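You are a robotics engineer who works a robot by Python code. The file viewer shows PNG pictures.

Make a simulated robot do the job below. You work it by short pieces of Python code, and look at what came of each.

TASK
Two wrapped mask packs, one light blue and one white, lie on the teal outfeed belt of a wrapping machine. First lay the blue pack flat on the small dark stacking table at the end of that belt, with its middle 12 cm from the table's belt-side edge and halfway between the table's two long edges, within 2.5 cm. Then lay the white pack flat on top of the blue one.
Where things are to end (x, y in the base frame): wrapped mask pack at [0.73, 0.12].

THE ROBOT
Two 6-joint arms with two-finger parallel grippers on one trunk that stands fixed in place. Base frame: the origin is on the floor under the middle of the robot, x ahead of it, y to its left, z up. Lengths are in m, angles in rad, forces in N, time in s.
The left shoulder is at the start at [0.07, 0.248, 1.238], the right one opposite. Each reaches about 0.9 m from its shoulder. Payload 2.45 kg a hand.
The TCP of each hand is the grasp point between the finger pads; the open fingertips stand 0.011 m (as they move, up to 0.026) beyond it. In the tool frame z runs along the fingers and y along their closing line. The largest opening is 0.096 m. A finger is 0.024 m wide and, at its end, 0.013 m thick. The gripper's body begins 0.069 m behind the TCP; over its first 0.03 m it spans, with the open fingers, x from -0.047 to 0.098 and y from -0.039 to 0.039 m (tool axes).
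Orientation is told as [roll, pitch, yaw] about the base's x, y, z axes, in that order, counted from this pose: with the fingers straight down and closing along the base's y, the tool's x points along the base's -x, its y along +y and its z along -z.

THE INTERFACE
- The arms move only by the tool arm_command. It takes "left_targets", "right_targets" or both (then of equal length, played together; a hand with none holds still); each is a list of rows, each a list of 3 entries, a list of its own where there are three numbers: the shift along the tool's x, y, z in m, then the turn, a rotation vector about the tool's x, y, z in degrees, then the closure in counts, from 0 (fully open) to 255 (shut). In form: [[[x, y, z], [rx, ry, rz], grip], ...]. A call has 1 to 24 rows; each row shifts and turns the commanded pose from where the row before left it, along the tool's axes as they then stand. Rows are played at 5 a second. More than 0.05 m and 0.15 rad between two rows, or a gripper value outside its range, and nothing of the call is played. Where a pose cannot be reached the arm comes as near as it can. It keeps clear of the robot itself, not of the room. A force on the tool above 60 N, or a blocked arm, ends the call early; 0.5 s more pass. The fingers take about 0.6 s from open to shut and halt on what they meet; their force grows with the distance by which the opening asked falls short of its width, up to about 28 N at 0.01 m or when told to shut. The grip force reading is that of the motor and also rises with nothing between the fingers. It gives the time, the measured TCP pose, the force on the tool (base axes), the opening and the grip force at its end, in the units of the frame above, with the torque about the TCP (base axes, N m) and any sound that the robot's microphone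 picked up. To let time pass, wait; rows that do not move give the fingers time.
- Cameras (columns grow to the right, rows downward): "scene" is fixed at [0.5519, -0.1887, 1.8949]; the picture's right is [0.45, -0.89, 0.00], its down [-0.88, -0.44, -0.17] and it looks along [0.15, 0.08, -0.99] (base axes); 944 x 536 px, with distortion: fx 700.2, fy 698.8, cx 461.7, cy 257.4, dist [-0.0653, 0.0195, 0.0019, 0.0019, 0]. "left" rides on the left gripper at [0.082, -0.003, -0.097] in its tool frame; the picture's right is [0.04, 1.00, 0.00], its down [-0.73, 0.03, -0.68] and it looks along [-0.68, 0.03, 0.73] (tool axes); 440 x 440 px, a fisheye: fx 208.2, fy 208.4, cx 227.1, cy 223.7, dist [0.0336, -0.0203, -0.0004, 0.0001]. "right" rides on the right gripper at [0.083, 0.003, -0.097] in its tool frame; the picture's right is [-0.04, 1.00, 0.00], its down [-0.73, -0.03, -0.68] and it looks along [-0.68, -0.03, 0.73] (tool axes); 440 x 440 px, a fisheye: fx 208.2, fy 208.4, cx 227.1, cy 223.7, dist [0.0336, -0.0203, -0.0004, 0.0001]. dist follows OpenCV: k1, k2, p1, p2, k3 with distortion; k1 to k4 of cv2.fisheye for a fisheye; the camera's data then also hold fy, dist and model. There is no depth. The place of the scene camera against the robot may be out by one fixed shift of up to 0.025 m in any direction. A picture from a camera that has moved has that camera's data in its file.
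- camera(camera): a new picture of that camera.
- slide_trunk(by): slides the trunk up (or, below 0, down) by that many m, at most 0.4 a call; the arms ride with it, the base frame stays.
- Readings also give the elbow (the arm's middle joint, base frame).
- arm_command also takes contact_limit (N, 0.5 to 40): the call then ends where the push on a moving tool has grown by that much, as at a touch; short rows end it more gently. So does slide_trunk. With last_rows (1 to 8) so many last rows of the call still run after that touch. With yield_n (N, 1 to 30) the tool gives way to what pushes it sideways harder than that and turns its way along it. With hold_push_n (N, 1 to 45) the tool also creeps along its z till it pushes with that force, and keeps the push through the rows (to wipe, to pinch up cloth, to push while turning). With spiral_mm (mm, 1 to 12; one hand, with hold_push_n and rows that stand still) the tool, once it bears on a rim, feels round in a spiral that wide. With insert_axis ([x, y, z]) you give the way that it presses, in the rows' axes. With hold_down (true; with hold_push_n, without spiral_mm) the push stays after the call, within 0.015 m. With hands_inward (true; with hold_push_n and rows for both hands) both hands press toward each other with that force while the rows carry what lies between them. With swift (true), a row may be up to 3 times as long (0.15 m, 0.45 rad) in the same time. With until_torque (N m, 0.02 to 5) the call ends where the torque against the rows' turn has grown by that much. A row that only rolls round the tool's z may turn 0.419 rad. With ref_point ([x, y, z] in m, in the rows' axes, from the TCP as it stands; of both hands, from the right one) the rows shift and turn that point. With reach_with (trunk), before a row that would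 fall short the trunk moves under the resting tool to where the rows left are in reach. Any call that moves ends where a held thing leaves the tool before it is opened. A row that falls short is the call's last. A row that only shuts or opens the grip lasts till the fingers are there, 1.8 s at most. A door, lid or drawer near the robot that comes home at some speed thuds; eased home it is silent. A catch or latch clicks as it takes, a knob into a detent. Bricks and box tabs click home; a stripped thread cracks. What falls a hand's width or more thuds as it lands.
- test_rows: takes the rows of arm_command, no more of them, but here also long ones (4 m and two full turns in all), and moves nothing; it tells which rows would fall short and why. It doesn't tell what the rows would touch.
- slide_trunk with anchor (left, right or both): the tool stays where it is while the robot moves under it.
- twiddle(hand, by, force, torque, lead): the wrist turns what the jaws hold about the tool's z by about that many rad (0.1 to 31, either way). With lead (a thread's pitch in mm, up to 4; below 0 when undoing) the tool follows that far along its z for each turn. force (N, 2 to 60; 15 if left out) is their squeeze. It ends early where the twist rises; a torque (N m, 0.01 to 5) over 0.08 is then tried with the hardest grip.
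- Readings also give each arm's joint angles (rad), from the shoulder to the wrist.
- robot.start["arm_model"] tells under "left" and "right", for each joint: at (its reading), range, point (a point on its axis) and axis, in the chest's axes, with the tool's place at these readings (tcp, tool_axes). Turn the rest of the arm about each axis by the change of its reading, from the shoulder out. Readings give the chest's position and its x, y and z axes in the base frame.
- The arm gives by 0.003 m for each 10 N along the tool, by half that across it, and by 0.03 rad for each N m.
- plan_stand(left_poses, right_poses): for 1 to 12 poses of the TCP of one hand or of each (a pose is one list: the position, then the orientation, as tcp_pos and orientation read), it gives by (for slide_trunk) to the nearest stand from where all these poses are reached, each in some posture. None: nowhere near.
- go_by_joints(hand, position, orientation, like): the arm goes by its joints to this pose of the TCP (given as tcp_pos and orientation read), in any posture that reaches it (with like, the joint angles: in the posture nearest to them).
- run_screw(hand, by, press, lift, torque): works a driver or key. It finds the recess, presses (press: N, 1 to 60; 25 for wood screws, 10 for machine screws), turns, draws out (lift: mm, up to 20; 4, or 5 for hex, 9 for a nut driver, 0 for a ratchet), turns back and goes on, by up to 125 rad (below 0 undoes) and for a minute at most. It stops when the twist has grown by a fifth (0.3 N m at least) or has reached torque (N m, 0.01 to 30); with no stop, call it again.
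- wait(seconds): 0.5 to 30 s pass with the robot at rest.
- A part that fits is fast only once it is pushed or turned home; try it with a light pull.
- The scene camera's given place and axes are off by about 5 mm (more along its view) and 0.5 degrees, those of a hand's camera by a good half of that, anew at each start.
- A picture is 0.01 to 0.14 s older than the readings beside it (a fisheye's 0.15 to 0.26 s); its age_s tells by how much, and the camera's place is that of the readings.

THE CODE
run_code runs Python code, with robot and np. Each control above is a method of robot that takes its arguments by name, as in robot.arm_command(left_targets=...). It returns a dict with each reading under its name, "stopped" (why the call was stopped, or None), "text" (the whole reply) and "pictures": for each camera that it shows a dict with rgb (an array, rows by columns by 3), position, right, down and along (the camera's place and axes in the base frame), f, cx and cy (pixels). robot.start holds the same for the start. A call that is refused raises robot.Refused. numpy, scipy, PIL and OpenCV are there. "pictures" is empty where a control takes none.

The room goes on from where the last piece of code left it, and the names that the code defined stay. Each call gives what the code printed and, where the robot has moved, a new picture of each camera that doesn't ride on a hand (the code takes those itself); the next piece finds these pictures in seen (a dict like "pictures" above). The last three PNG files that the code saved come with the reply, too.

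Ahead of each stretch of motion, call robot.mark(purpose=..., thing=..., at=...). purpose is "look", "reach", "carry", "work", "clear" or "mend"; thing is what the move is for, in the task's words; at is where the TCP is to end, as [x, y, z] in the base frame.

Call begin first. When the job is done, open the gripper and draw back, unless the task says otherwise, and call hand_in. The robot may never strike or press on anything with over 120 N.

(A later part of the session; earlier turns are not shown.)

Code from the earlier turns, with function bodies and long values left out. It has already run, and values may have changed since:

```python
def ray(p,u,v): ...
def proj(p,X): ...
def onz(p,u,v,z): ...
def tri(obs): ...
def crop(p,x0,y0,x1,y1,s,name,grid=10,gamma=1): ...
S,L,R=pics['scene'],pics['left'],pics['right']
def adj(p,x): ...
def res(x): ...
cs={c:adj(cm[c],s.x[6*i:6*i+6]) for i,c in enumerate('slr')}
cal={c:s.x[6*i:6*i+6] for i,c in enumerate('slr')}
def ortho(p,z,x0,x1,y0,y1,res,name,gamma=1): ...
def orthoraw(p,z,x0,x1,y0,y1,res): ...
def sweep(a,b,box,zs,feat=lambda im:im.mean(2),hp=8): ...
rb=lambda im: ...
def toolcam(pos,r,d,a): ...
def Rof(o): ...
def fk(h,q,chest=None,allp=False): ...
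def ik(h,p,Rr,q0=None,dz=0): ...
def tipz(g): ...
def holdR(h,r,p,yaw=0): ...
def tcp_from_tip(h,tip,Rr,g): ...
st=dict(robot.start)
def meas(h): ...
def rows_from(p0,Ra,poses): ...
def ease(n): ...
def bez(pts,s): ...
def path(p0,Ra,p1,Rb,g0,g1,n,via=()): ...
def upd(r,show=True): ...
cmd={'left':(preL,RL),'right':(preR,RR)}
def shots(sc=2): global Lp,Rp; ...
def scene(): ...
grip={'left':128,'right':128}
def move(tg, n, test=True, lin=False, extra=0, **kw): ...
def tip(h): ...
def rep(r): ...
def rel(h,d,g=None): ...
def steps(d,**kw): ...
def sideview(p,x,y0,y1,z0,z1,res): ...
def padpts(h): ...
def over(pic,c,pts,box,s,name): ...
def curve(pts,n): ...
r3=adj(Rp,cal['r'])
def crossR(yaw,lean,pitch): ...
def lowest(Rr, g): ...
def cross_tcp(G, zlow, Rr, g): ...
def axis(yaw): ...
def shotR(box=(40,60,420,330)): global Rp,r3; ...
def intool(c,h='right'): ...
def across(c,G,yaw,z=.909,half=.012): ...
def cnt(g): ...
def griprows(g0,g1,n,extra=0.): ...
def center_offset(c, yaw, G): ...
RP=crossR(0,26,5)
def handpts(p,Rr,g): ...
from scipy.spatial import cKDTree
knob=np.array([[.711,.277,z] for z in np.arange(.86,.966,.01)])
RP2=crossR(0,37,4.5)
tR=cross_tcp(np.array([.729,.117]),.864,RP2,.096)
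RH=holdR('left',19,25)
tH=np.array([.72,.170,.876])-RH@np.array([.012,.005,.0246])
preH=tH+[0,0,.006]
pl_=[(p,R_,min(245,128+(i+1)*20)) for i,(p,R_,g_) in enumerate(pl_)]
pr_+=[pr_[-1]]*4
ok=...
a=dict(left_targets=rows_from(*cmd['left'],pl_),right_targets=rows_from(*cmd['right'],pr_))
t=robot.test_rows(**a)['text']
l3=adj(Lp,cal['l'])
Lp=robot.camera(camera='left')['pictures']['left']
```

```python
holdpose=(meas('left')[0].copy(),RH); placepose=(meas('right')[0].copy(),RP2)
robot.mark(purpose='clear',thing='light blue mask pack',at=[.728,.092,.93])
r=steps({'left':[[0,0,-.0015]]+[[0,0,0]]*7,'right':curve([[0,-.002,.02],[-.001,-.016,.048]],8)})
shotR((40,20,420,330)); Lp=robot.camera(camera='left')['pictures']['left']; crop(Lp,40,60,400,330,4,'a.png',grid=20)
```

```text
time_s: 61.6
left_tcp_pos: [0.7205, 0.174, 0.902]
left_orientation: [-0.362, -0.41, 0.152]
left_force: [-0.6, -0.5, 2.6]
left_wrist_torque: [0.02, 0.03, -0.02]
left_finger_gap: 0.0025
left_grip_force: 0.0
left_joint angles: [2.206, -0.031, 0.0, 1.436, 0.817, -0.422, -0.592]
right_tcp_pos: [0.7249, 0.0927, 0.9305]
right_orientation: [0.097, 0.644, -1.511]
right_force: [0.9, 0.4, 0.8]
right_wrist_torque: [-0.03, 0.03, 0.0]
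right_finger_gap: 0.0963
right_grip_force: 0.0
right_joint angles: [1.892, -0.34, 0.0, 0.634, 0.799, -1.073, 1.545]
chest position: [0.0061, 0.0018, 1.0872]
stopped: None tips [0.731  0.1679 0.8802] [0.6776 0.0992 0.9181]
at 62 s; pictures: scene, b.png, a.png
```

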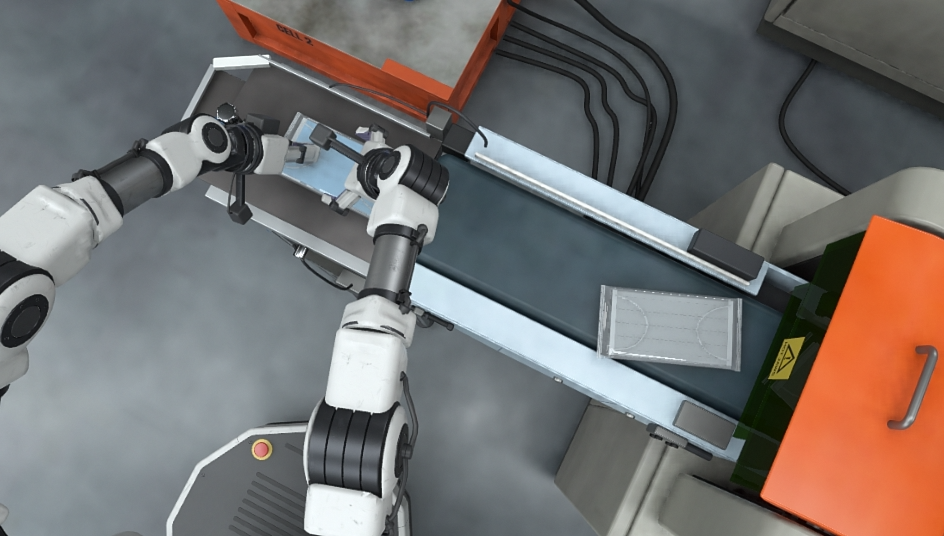

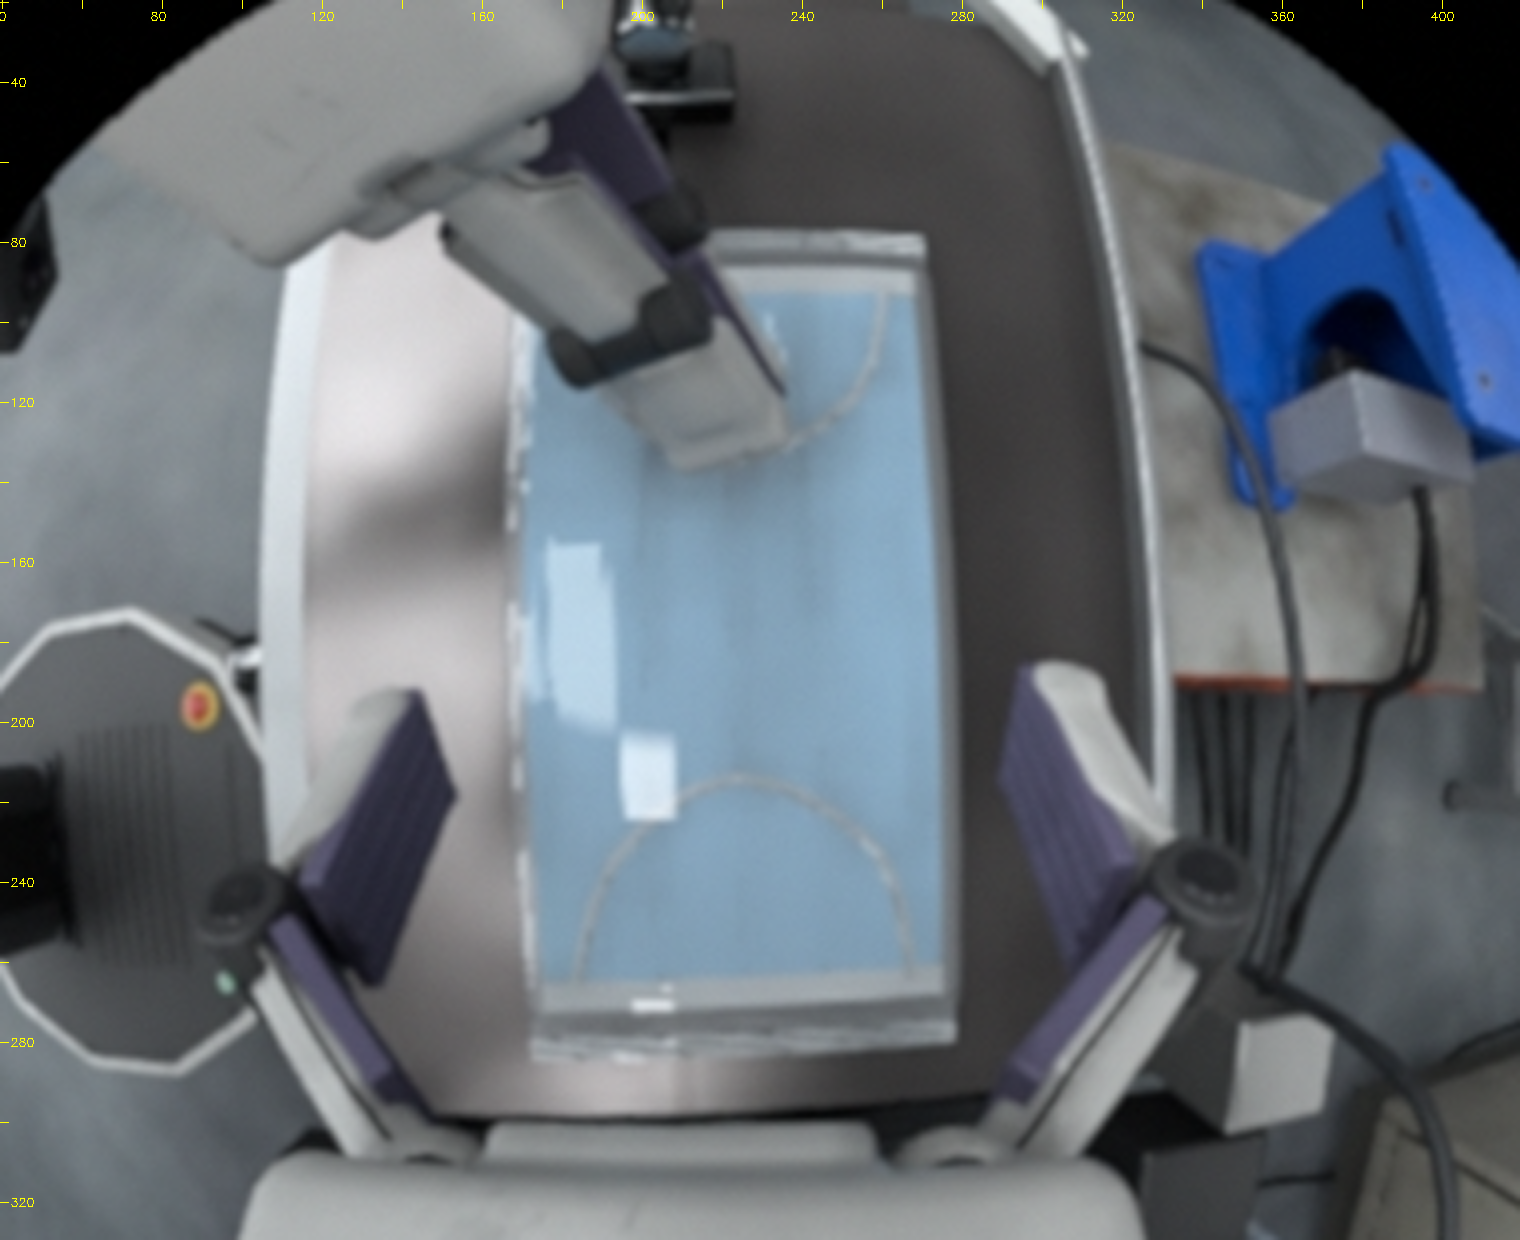

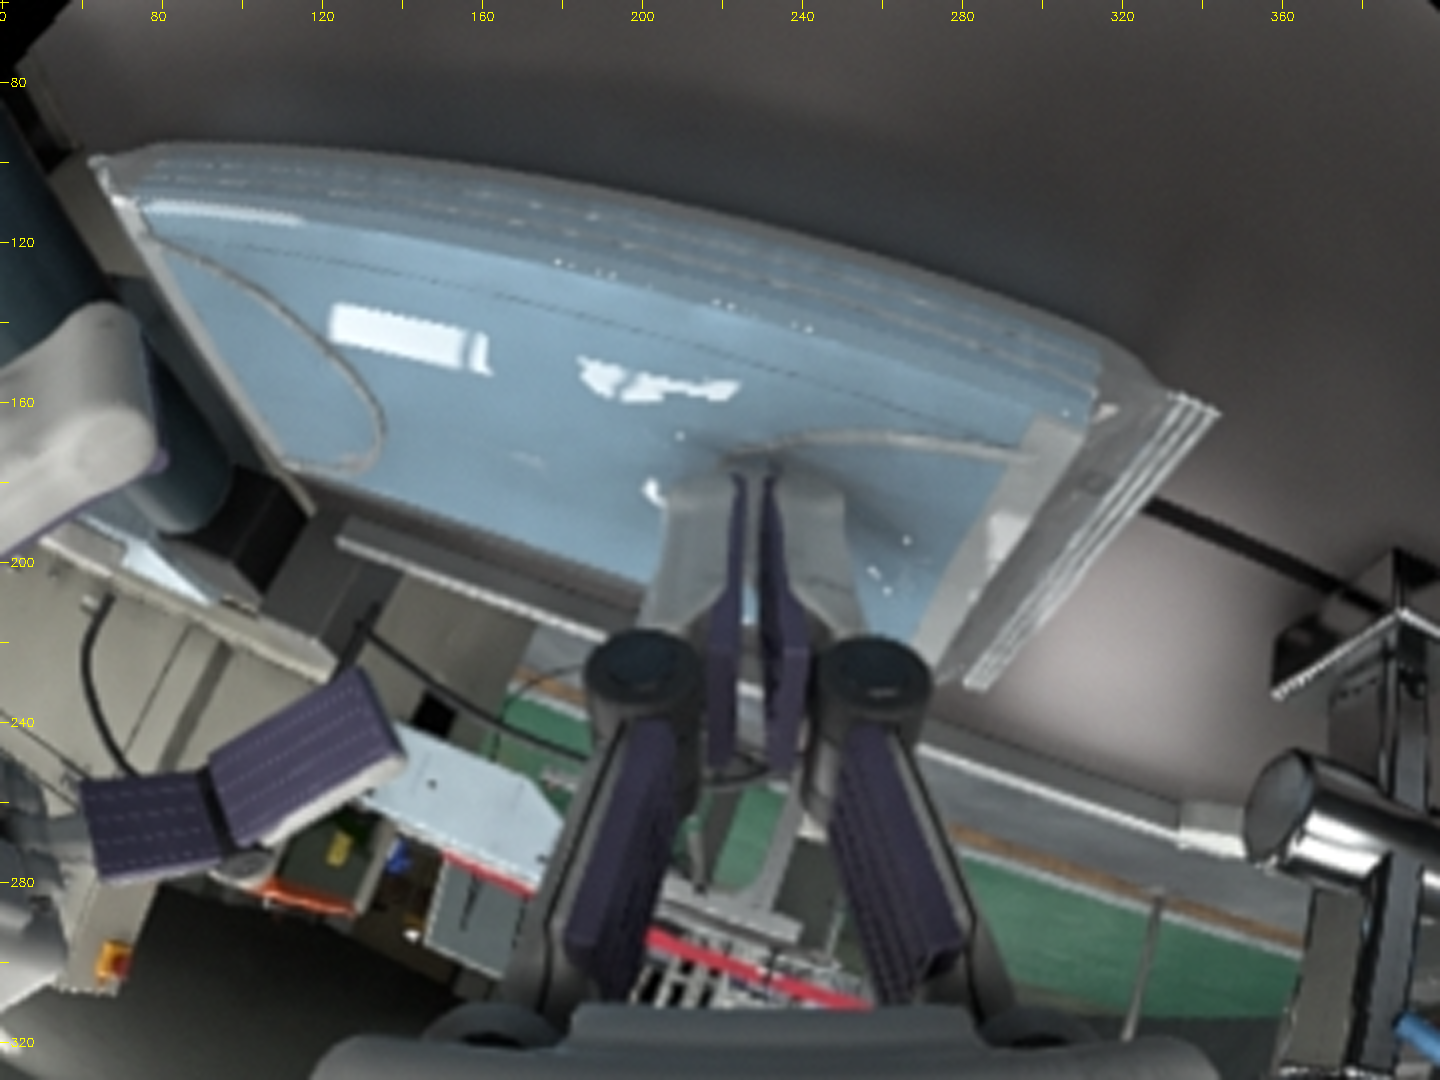

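```python
s3=scene()
W=np.array([onz(s3,u,v,.909) for u,v in[(600.5,284.3),(596,357.5),(739.7,371),(741.7,297.8)]]); cW=W.mean(0)[:2]
d=(W[0]+W[1]-W[2]-W[3]); yawW=np.degrees(np.arctan2(-d[0],d[1])); print(cW,yawW, np.abs(s3['rgb'].astype(float)-S['rgb'])[280:375,590:745].mean())
for lam,s_,pt in[(6,.004,0),(9,.004,0),(12,.004,0),(12,.004,1.5),(14,.004,1.5)]:
    Rw=crossR(yawW,lam,pt); t=cross_tcp(cW+[.003,0]-s_*axis(yawW),.900,Rw,.096)
    for dz in(0,.025):
        q,e=ik('right',t+[-.004,0,dz],Rw,[1.9,.3,0,.5,0,-1.4,1.2],-.15); print(lam,pt,t,q,round(e,4),'wrist',t-.207*Rw[:,2])
```

```text
[ 0.7211 -0.4278] 20.91952745033122 3.056411997736276
6 0 [ 0.7256 -0.4317  0.9122] [ 1.703   0.299   0.      0.1824  0.0437 -1.5764  0.9091] 0.0008 wrist [ 0.7333 -0.4519  1.1181]
6 0 [ 0.7256 -0.4317  0.9122] [ 1.7407  0.2983  0.      0.1819  0.033  -1.6089  0.9132] 0.0019 wrist [ 0.7333 -0.4519  1.1181]
9 0 [ 0.7257 -0.4319  0.9127] [ 1.7023  0.3115  0.      0.182   0.0826 -1.5924  0.8978] 0.0055 wrist [ 0.7373 -0.4621  1.1172]
9 0 [ 0.7257 -0.4319  0.9127] [ 1.7402  0.3108  0.      0.1819  0.0716 -1.6244  0.9034] 0.0066 wrist [ 0.7373 -0.4621  1.1172]
12 0 [ 0.7258 -0.4321  0.9133] [ 1.7011  0.3238  0.      0.1819  0.1212 -1.6084  0.888 ] 0.0103 wrist [ 0.7412 -0.4723  1.1157]
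12 0 [ 0.7258 -0.4321  0.9133] [ 1.739   0.3232  0.      0.1819  0.1101 -1.6401  0.8949] 0.0113 wrist [ 0.7412 -0.4723  1.1157]
12 1.5 [ 0.7258 -0.4325  0.9147] [ 1.7031  0.329   0.      0.1819  0.1355 -1.6009  0.8789] 0.0075 wrist [ 0.7362 -0.4746  1.1171]
12 1.5 [ 0.7258 -0.4325  0.9147] [ 1.7411  0.3283  0.      0.1819  0.1241 -1.6325  0.8864] 0.0086 wrist [ 0.7362 -0.4746  1.1171]
14 1.5 [ 0.7259 -0.4327  0.915 ] [ 1.7018  0.3371  0.      0.1819  0.161  -1.6117  0.8726] 0.0108 wrist [ 0.7388 -0.4814  1.1158]
14 1.5 [ 0.7259 -0.4327  0.915 ] [ 1.7399  0.3365  0.      0.1819  0.1496 -1.6431  0.881 ] 0.0118 wrist [ 0.7388 -0.4814  1.1158]
at 62 s; pictures: none, as the robot has not moved
```

```python
RW=crossR(yawW,2,0); tW=cross_tcp(cW+[.002,0]+.001*axis(yawW),.900,RW,.096); preW=tW+[0,0,.026]
cmd['left']=meas('left'); cmd['right']=meas('right')
pL=cmd['left'][0]; waitL=np.array([.615,.19,.985])
pl_=path(*cmd['left'],waitL,cmd['left'][1],245,245,10,via=[pL+[-.002,0,.045]]); pl_+=[pl_[-1]]*8
pR=cmd['right'][0]
pr_=path(*cmd['right'],preW,RW,0,0,18,via=[[.72,-.03,.98],[.715,-.2,.975],preW+[0,.03,.04]])
a=dict(left_targets=rows_from(*cmd['left'],pl_),right_targets=rows_from(*cmd['right'],pr_))
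print(max(np.linalg.norm(x[0]) for x in a['right_targets']),[round(p[2]+lowest(R_,.096),3) for p,R_,g_ in pr_])
print([round(cKDTree(handpts(b_[0],b_[1],.096)).query(handpts(a_[0],a_[1],.003))[0].min(),3) for a_,b_ in zip(pl_[:6],pr_[:6])])
t=robot.test_rows(**a)['text']; print(t)
```

```text
0.05245812283209181 [np.float64(0.912), np.float64(0.917), np.float64(0.923), np.float64(0.931), np.float64(0.938), np.float64(0.944), np.float64(0.949), np.float64(0.952), np.float64(0.954), np.float64(0.954), np.float64(0.952), np.float64(0.949), np.float64(0.945), np.float64(0.94), np.float64(0.935), np.float64(0.931), np.float64(0.927), np.float64(0.926)]
[np.float64(0.042), np.float64(0.053), np.float64(0.072), np.float64(0.099), np.float64(0.131), np.float64(0.169)]
every row is in reach
at 62 s; pictures: scene
```

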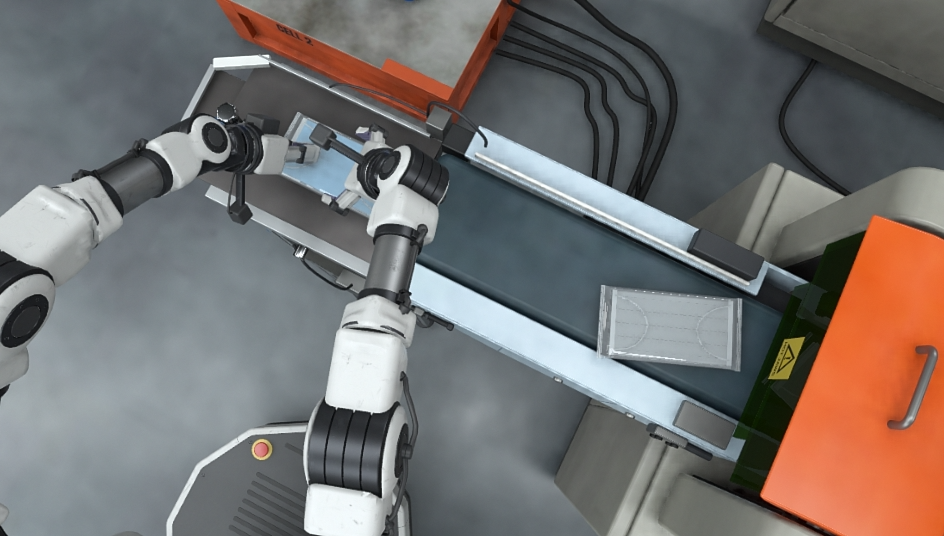

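```python
pl_=path(*cmd['left'],waitL,cmd['left'][1],245,245,10,via=[pL+[-.002,0,.045]]); pl_+=[pl_[-1]]*10
pr_=path(*cmd['right'],preW,RW,0,0,20,via=[[.72,-.03,.985],[.715,-.2,.975],preW+[0,.03,.04]])
a=dict(left_targets=rows_from(*cmd['left'],pl_),right_targets=rows_from(*cmd['right'],pr_))
robot.mark(purpose='reach',thing='white mask pack',at=[float(x) for x in tW])
r=robot.arm_command(**a); upd(r,False); rep(r); cmd['left']=meas('left'); cmd['right']=meas('right')
shotR((40,20,420,330)); print(center_offset(Rp,yawW,meas('right')[0][:2]), meas('right')[1], RW)
```

```text
time_s: 66.8
left_tcp_pos: [0.6151, 0.1913, 0.9843]
left_orientation: [-0.362, -0.408, 0.15]
left_force: [-0.5, 0.3, -0.4]
left_wrist_torque: [-0.01, 0.02, 0.02]
left_finger_gap: 0.0027
left_grip_force: 0.0
left_joint angles: [2.562, 0.012, 0.0, 1.876, 0.925, -0.368, -0.757]
right_tcp_pos: [0.7237, -0.4249, 0.9383]
right_orientation: [0.0, 0.034, -1.207]
right_force: [0.8, -0.4, -0.4]
right_wrist_torque: [-0.01, -0.02, 0.01]
right_finger_gap: 0.0963
right_grip_force: 0.1
right_joint angles: [1.915, 0.281, 0.0, 0.531, -0.066, -1.388, 0.955]
chest position: [0.0053, -0.0008, 1.0871]
stopped: None tips [0.6256 0.1852 0.9625] [ 0.6786 -0.4417  0.9275]
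(array([[-0.06  , -0.0067,  0.1095],
       [ 0.045 , -0.0076,  0.1098],
       [ 0.07  , -0.0041,  0.1028]]), -0.00600895829956041) [[-0.3556  0.9346 -0.0121]
 [ 0.934   0.3558  0.0318]
 [ 0.034   0.     -0.9994]] [[-0.3568  0.9341 -0.0125]
 [ 0.9335  0.3571  0.0326]
 [ 0.0349  0.     -0.9994]]
at 67 s; pictures: scene, b.png
```

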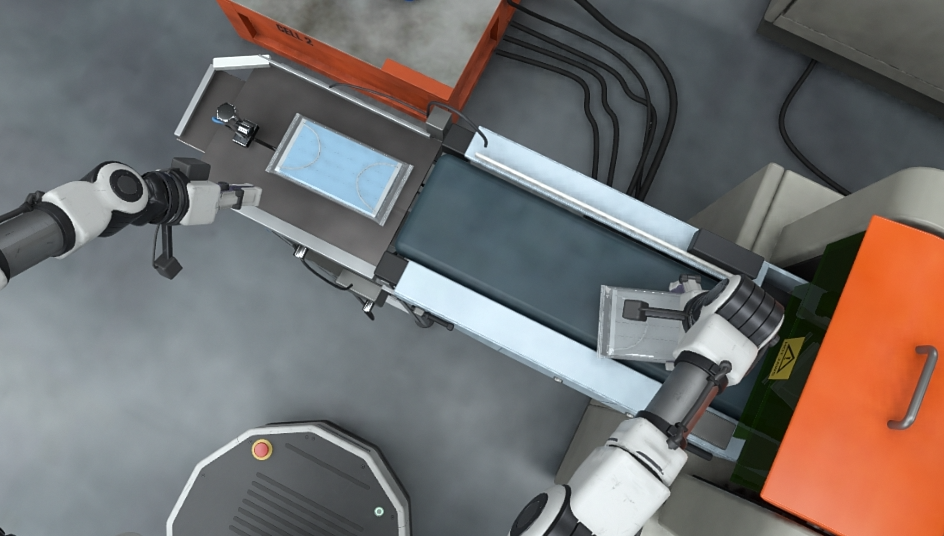

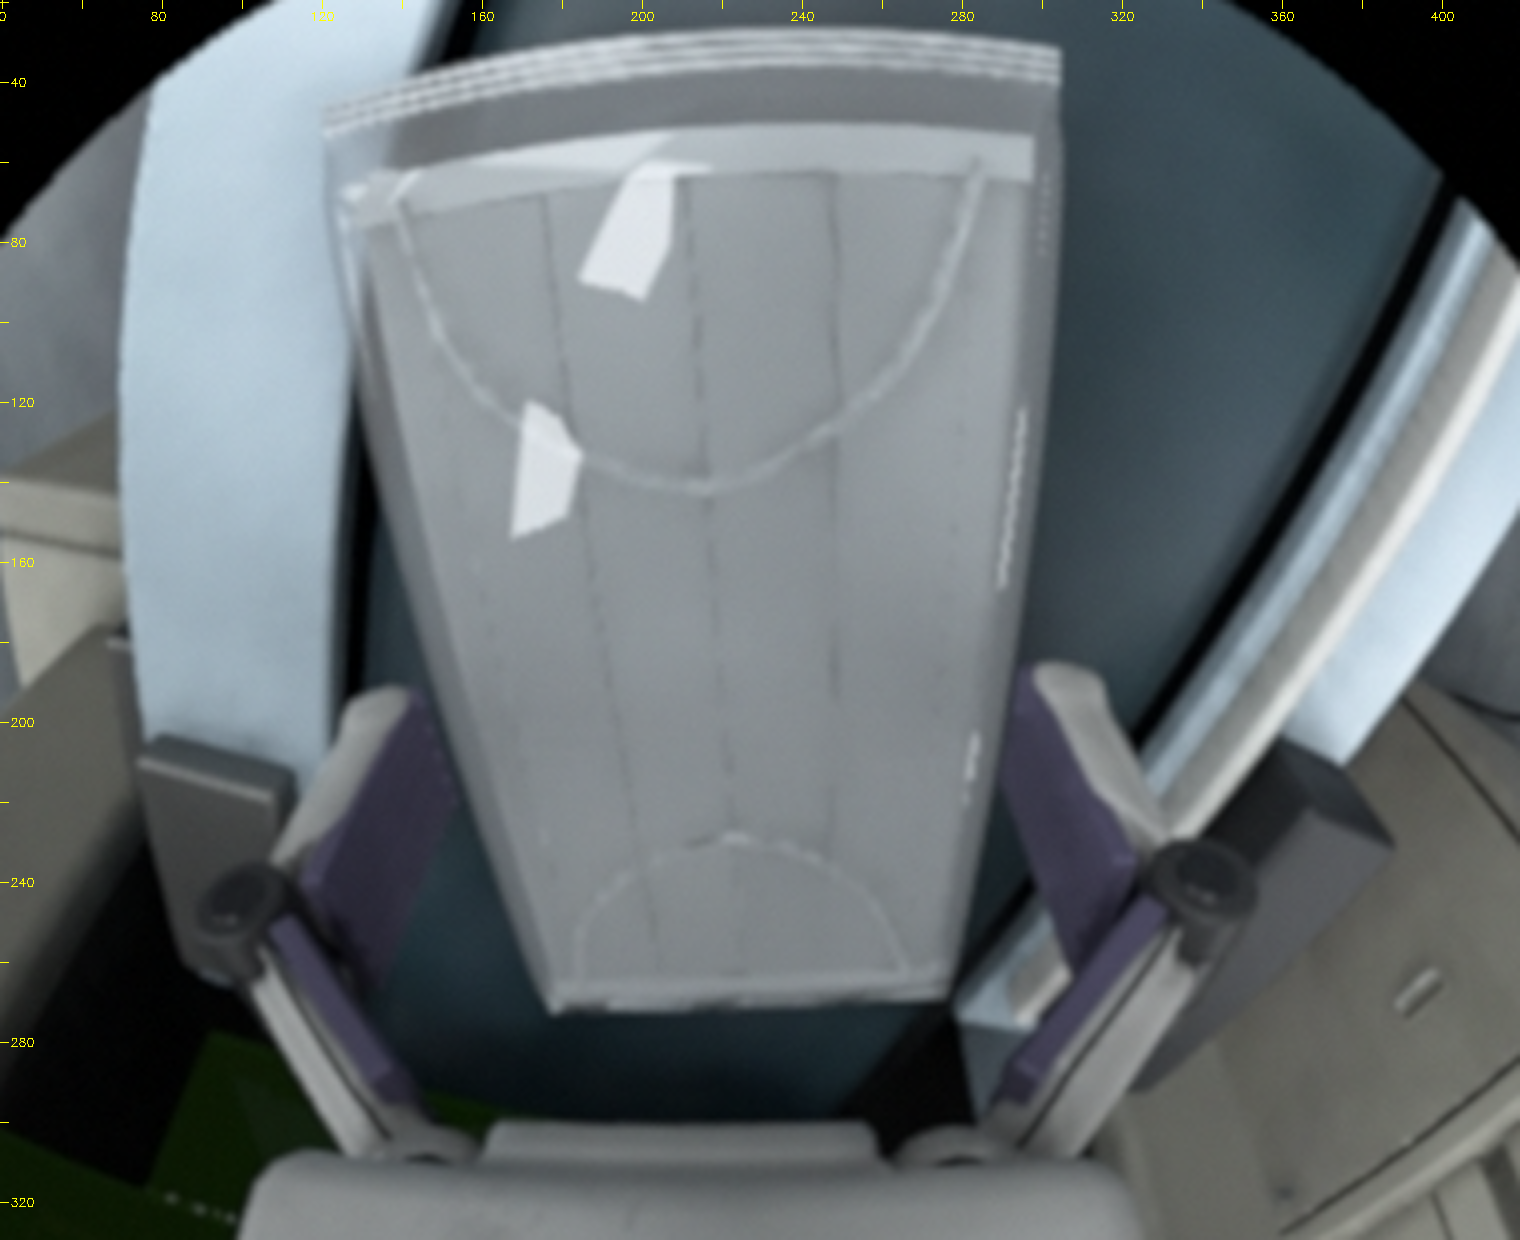

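```python
for t in(-.05,0,.04):
    e=across(cs['s'],cW+t*axis(yawW),yawW); e2=across(cs['s'],np.array([.7144,-.121+t]),0); print('scene white',np.diff(e),'blue',np.diff(e2))
p,Rr=meas('right')
for z in(.909,.913):
  for t in(-.07,-.05,-.03,.01,.02,.03):
    e=across(Rp,p[:2]+t*axis(yawW),yawW,z=z,half=.005); print(z,t,e.mean().round(4),np.diff(e))
for z in(.909,.913):
    C=np.array([onz(Rp,u,v,z) for u,v in[(120,46),(304.5,31.5),(177,273),(276,269.5)]]); print(np.linalg.norm(C[0]-C[1]),np.linalg.norm(C[2]-C[3]),np.linalg.norm(C[0]-C[2]),C.mean(0))
s3=scene(); ortho(s3,0.868,0.58,0.88,-0.04,0.36,0.0003,'c.png'); sBlue=s3
```

```text
scene white [0.1028] blue [0.113]
scene white [0.1018] blue [0.113]
scene white [0.108] blue [0.113]
0.909 -0.07 -0.0066 [0.1093]
0.909 -0.05 -0.0071 [0.1088]
0.909 -0.03 -0.0072 [0.1085]
0.909 0.01 -0.0074 [0.1088]
0.909 0.02 -0.0075 [0.109]
0.909 0.03 -0.0077 [0.1095]
0.913 -0.07 -0.0066 [0.1058]
0.913 -0.05 -0.0066 [0.1058]
0.913 -0.03 -0.0069 [0.1053]
0.913 0.01 -0.007 [0.1055]
0.913 0.02 -0.0072 [0.1055]
0.913 0.03 -0.0079 [0.1073]
0.10652727308201132 0.10590275121482488 0.20830711028078097 [ 0.7159 -0.4238  0.909 ]
0.10323685538063641 0.10263162376417387 0.20187291382423173 [ 0.7154 -0.4215  0.913 ]
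at 67 s; pictures: c.png
```

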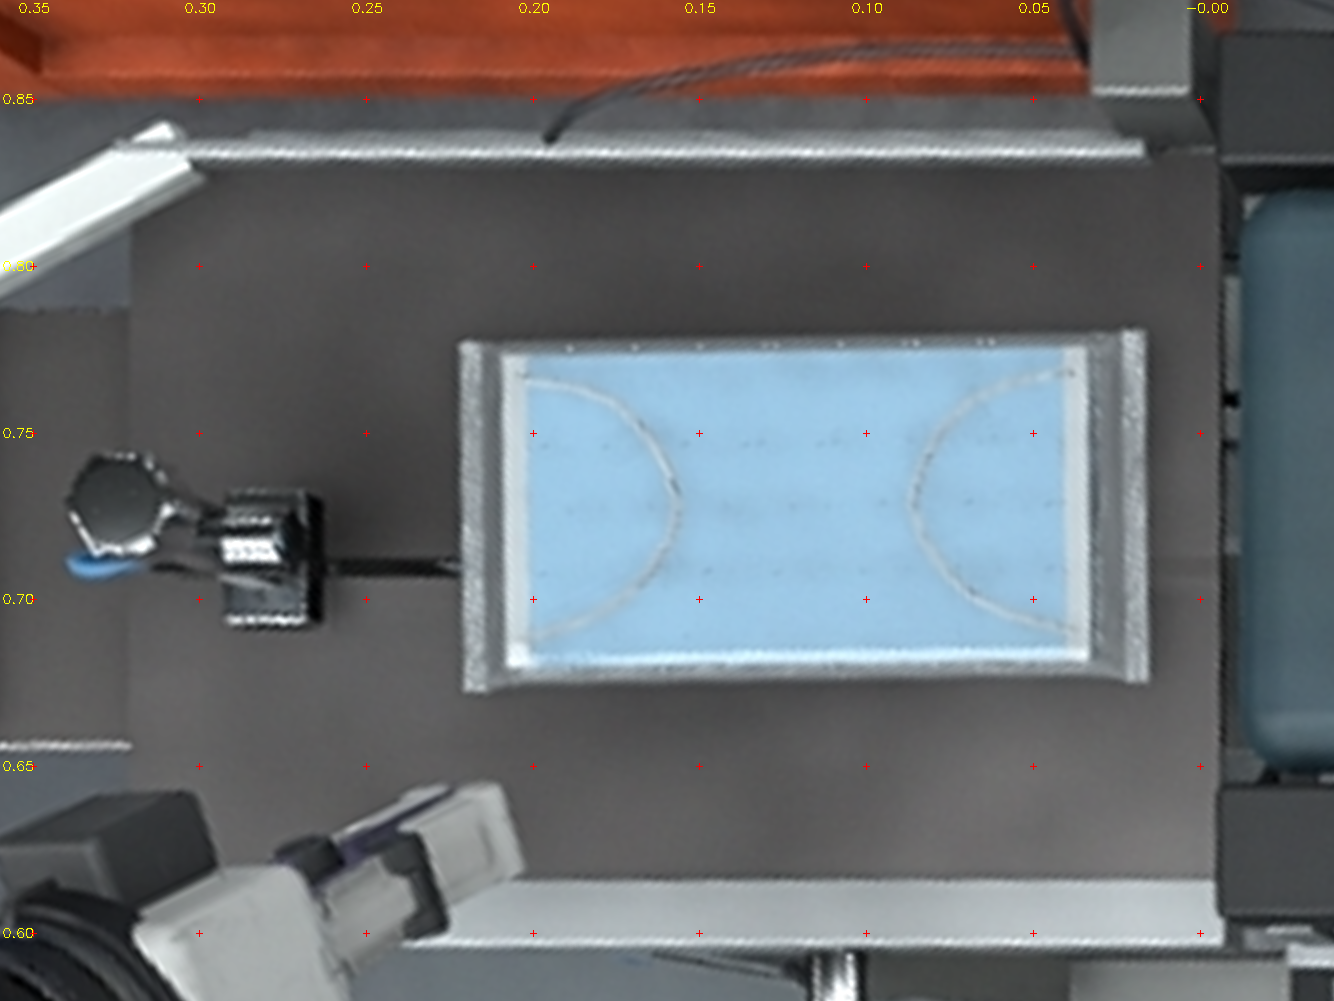

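```python
r=steps({'right':[[-.0005,-.0008,-.003],[-.0002,-.0005,-.004]]+[[0,0,-.004]]*3+[[0,0,-.003]]+[[0,0,-.002]]*2+[[0,0,-.0012]]*4+[[0,0,0]]*3},contact_limit=15)
shotR()
print(meas('right')[0][2]+lowest(meas('right')[1],st['right_finger_gap']))
```

```text
time_s: 70.0
left_tcp_pos: [0.6147, 0.1917, 0.9843]
left_orientation: [-0.362, -0.408, 0.15]
left_force: [0.8, 0.3, 0.5]
left_mean force: [0.17, -0.05, -0.12]
left_wrist_torque: [-0.01, 0.0, -0.02]
left_finger_gap: 0.0027
left_grip_force: 0.1
left_joint angles: [2.56, 0.012, 0.0, 1.874, 0.925, -0.368, -0.756]
right_tcp_pos: [0.7219, -0.4254, 0.9128]
right_orientation: [0.004, 0.035, -1.208]
right_force: [-0.1, -0.2, 7.5]
right_mean force: [0.45, 0.39, 7.81]
right_wrist_torque: [0.03, -0.06, -0.02]
right_finger_gap: 0.0966
right_grip_force: 2.4
right_joint angles: [1.895, 0.286, 0.0, 0.576, -0.061, -1.321, 0.953]
chest position: [0.005, -0.0011, 1.088]
stopped: None tips [0.6252 0.1856 0.9625] [ 0.6766 -0.4422  0.9019]
0.9014877995923045
at 70 s; pictures: scene, b.png
```

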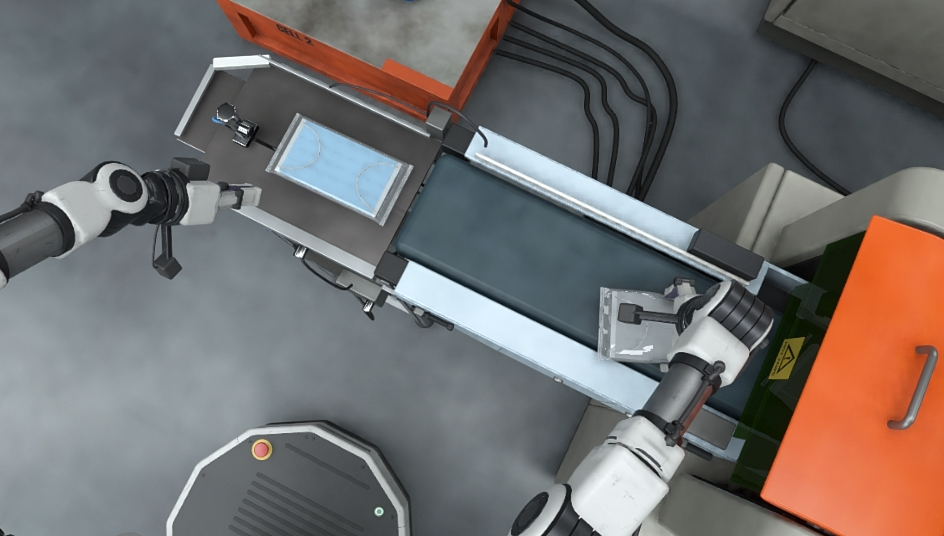

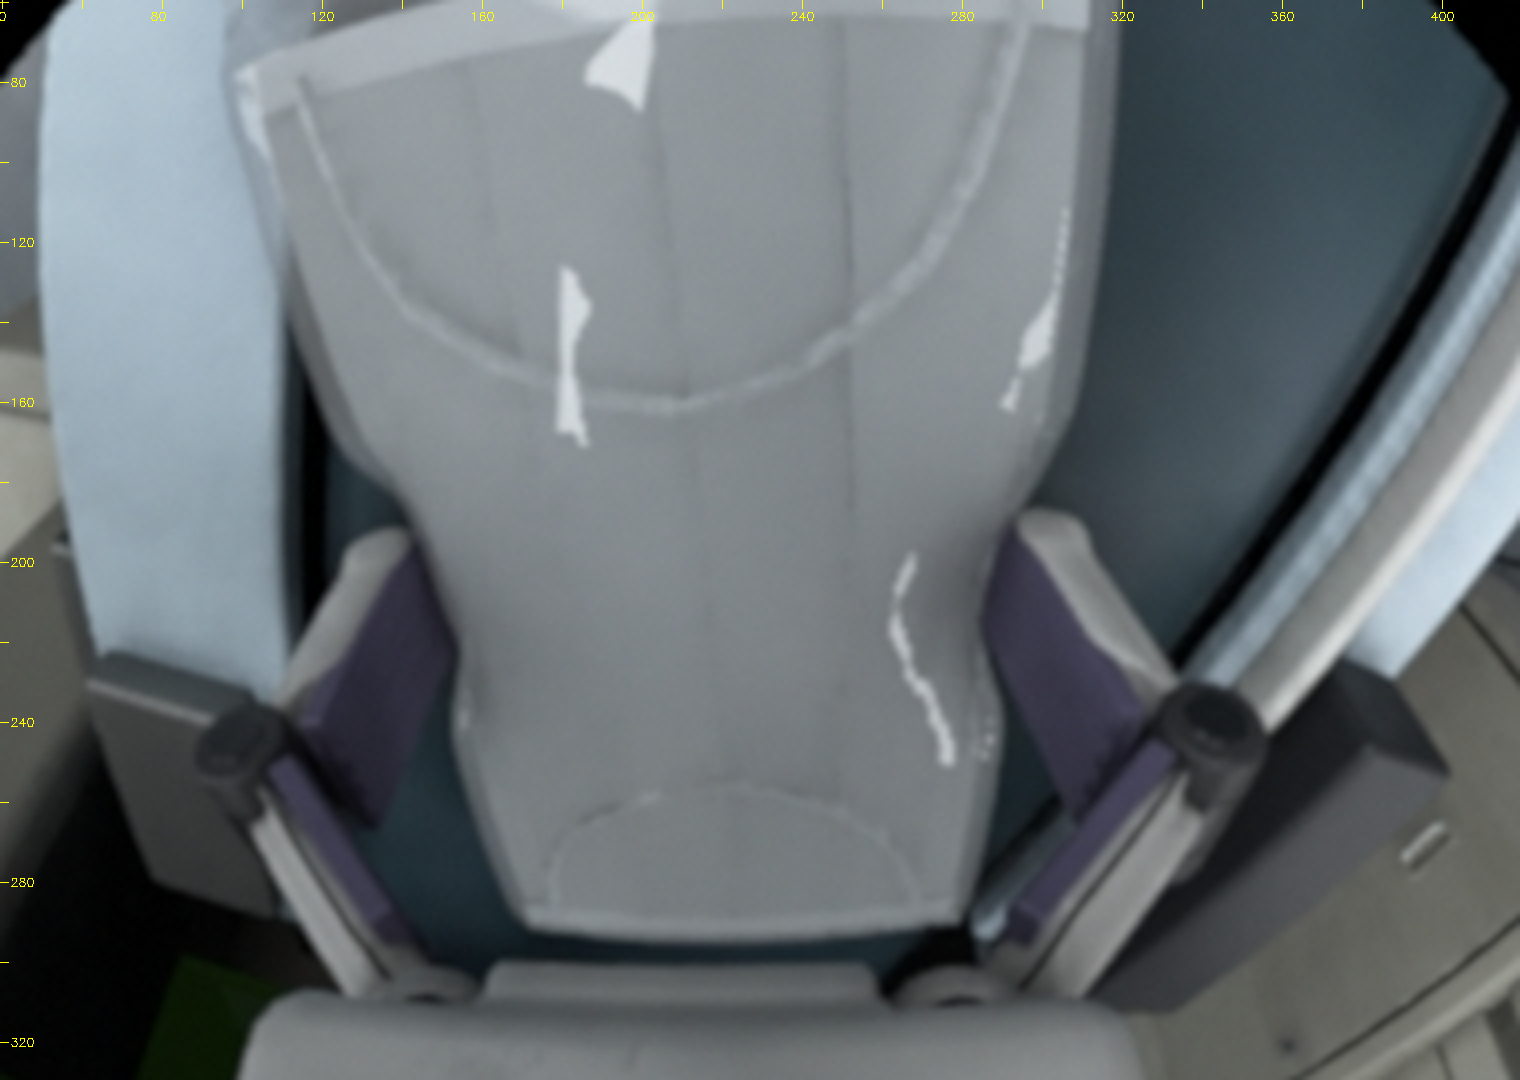

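```python
r=steps({'right':[[0,0,-.001]]*4+[[0,0,0]]*3},contact_limit=11)
shotR()
print(meas('right')[0][2]+lowest(meas('right')[1],st['right_finger_gap']))
```

```text
time_s: 75.3
left_tcp_pos: [0.6142, 0.192, 0.9837]
left_orientation: [-0.365, -0.411, 0.151]
left_force: [-0.3, -0.3, 0.4]
left_mean force: [0.19, -0.03, 0.0]
left_wrist_torque: [0.0, 0.02, 0.04]
left_finger_gap: 0.0027
left_grip_force: 0.1
left_joint angles: [2.559, 0.012, 0.0, 1.873, 0.923, -0.368, -0.756]
right_tcp_pos: [0.7227, -0.4267, 0.9091]
right_orientation: [0.005, 0.035, -1.21]
right_force: [-0.8, 0.3, 12.4]
right_mean force: [-0.18, 0.36, 12.78]
right_wrist_torque: [0.05, 0.03, -0.01]
right_finger_gap: 0.0979
right_grip_force: 3.7
right_joint angles: [1.888, 0.286, 0.0, 0.572, -0.059, -1.316, 0.953]
chest position: [0.0038, 0.0004, 1.0884]
stopped: None tips [0.6247 0.1859 0.9619] [ 0.6768 -0.4436  0.8989]
0.8984392471906623
at 76 s; pictures: scene, b.png
```

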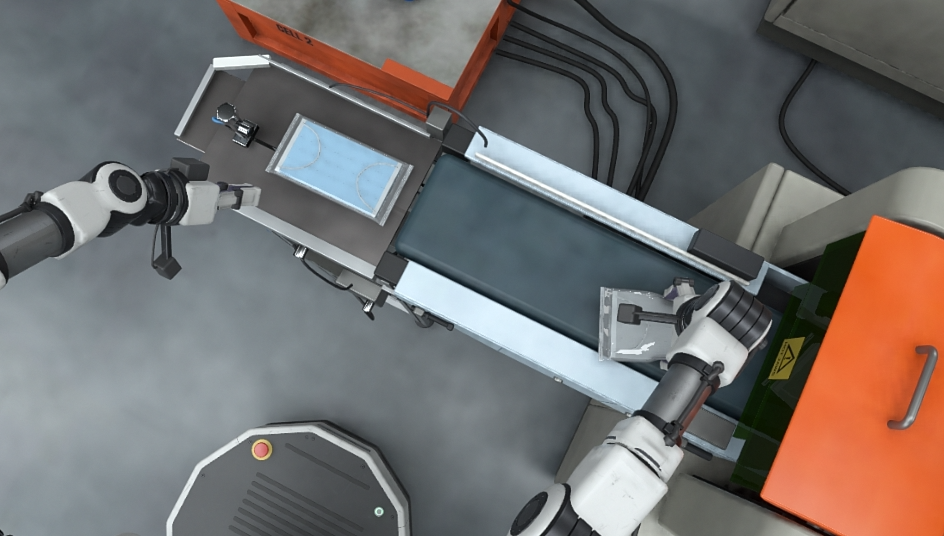

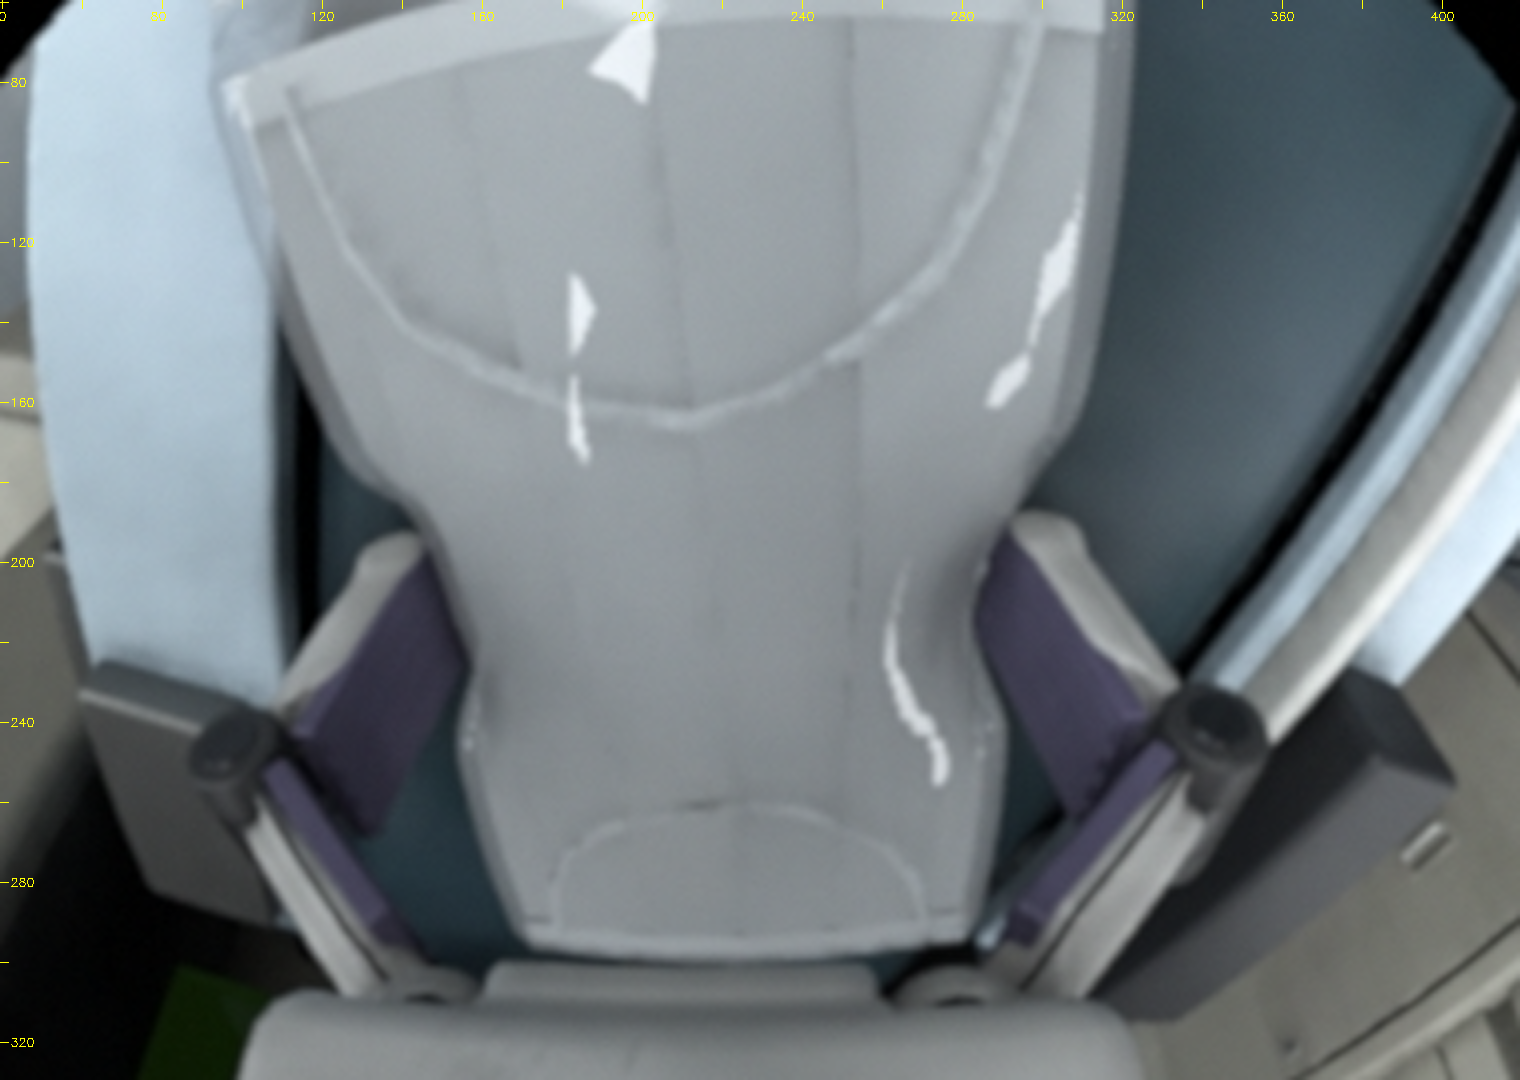

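```python
prev=Rp
r=robot.wait(seconds=1.5); upd(r,False); rep(r)
shotR(); crop(prev,115,160,325,270,6,'a.png'); crop(Rp,115,160,325,270,6,'c.png')
```

```text
time_s: 80.5
left_tcp_pos: [0.6142, 0.1919, 0.9838]
left_orientation: [-0.365, -0.411, 0.151]
left_force: [-0.6, -0.1, -0.3]
left_mean force: [-0.2, -0.04, -0.07]
left_wrist_torque: [-0.03, -0.05, -0.02]
left_finger_gap: 0.0027
left_grip_force: 0.1
left_joint angles: [2.559, 0.012, 0.0, 1.873, 0.923, -0.368, -0.754]
right_tcp_pos: [0.7227, -0.4269, 0.9088]
right_orientation: [0.005, 0.035, -1.21]
right_force: [0.1, -0.1, 11.5]
right_mean force: [0.01, 0.3, 12.13]
right_wrist_torque: [-0.02, 0.02, -0.03]
right_finger_gap: 0.0979
right_grip_force: 4.6
right_joint angles: [1.888, 0.286, 0.0, 0.572, -0.059, -1.316, 0.953]
chest position: [0.0039, 0.0003, 1.0884]
stopped: None tips [0.6247 0.1858 0.962 ] [ 0.6768 -0.4438  0.8986]
at 81 s; pictures: scene, b.png, a.png, c.png
```

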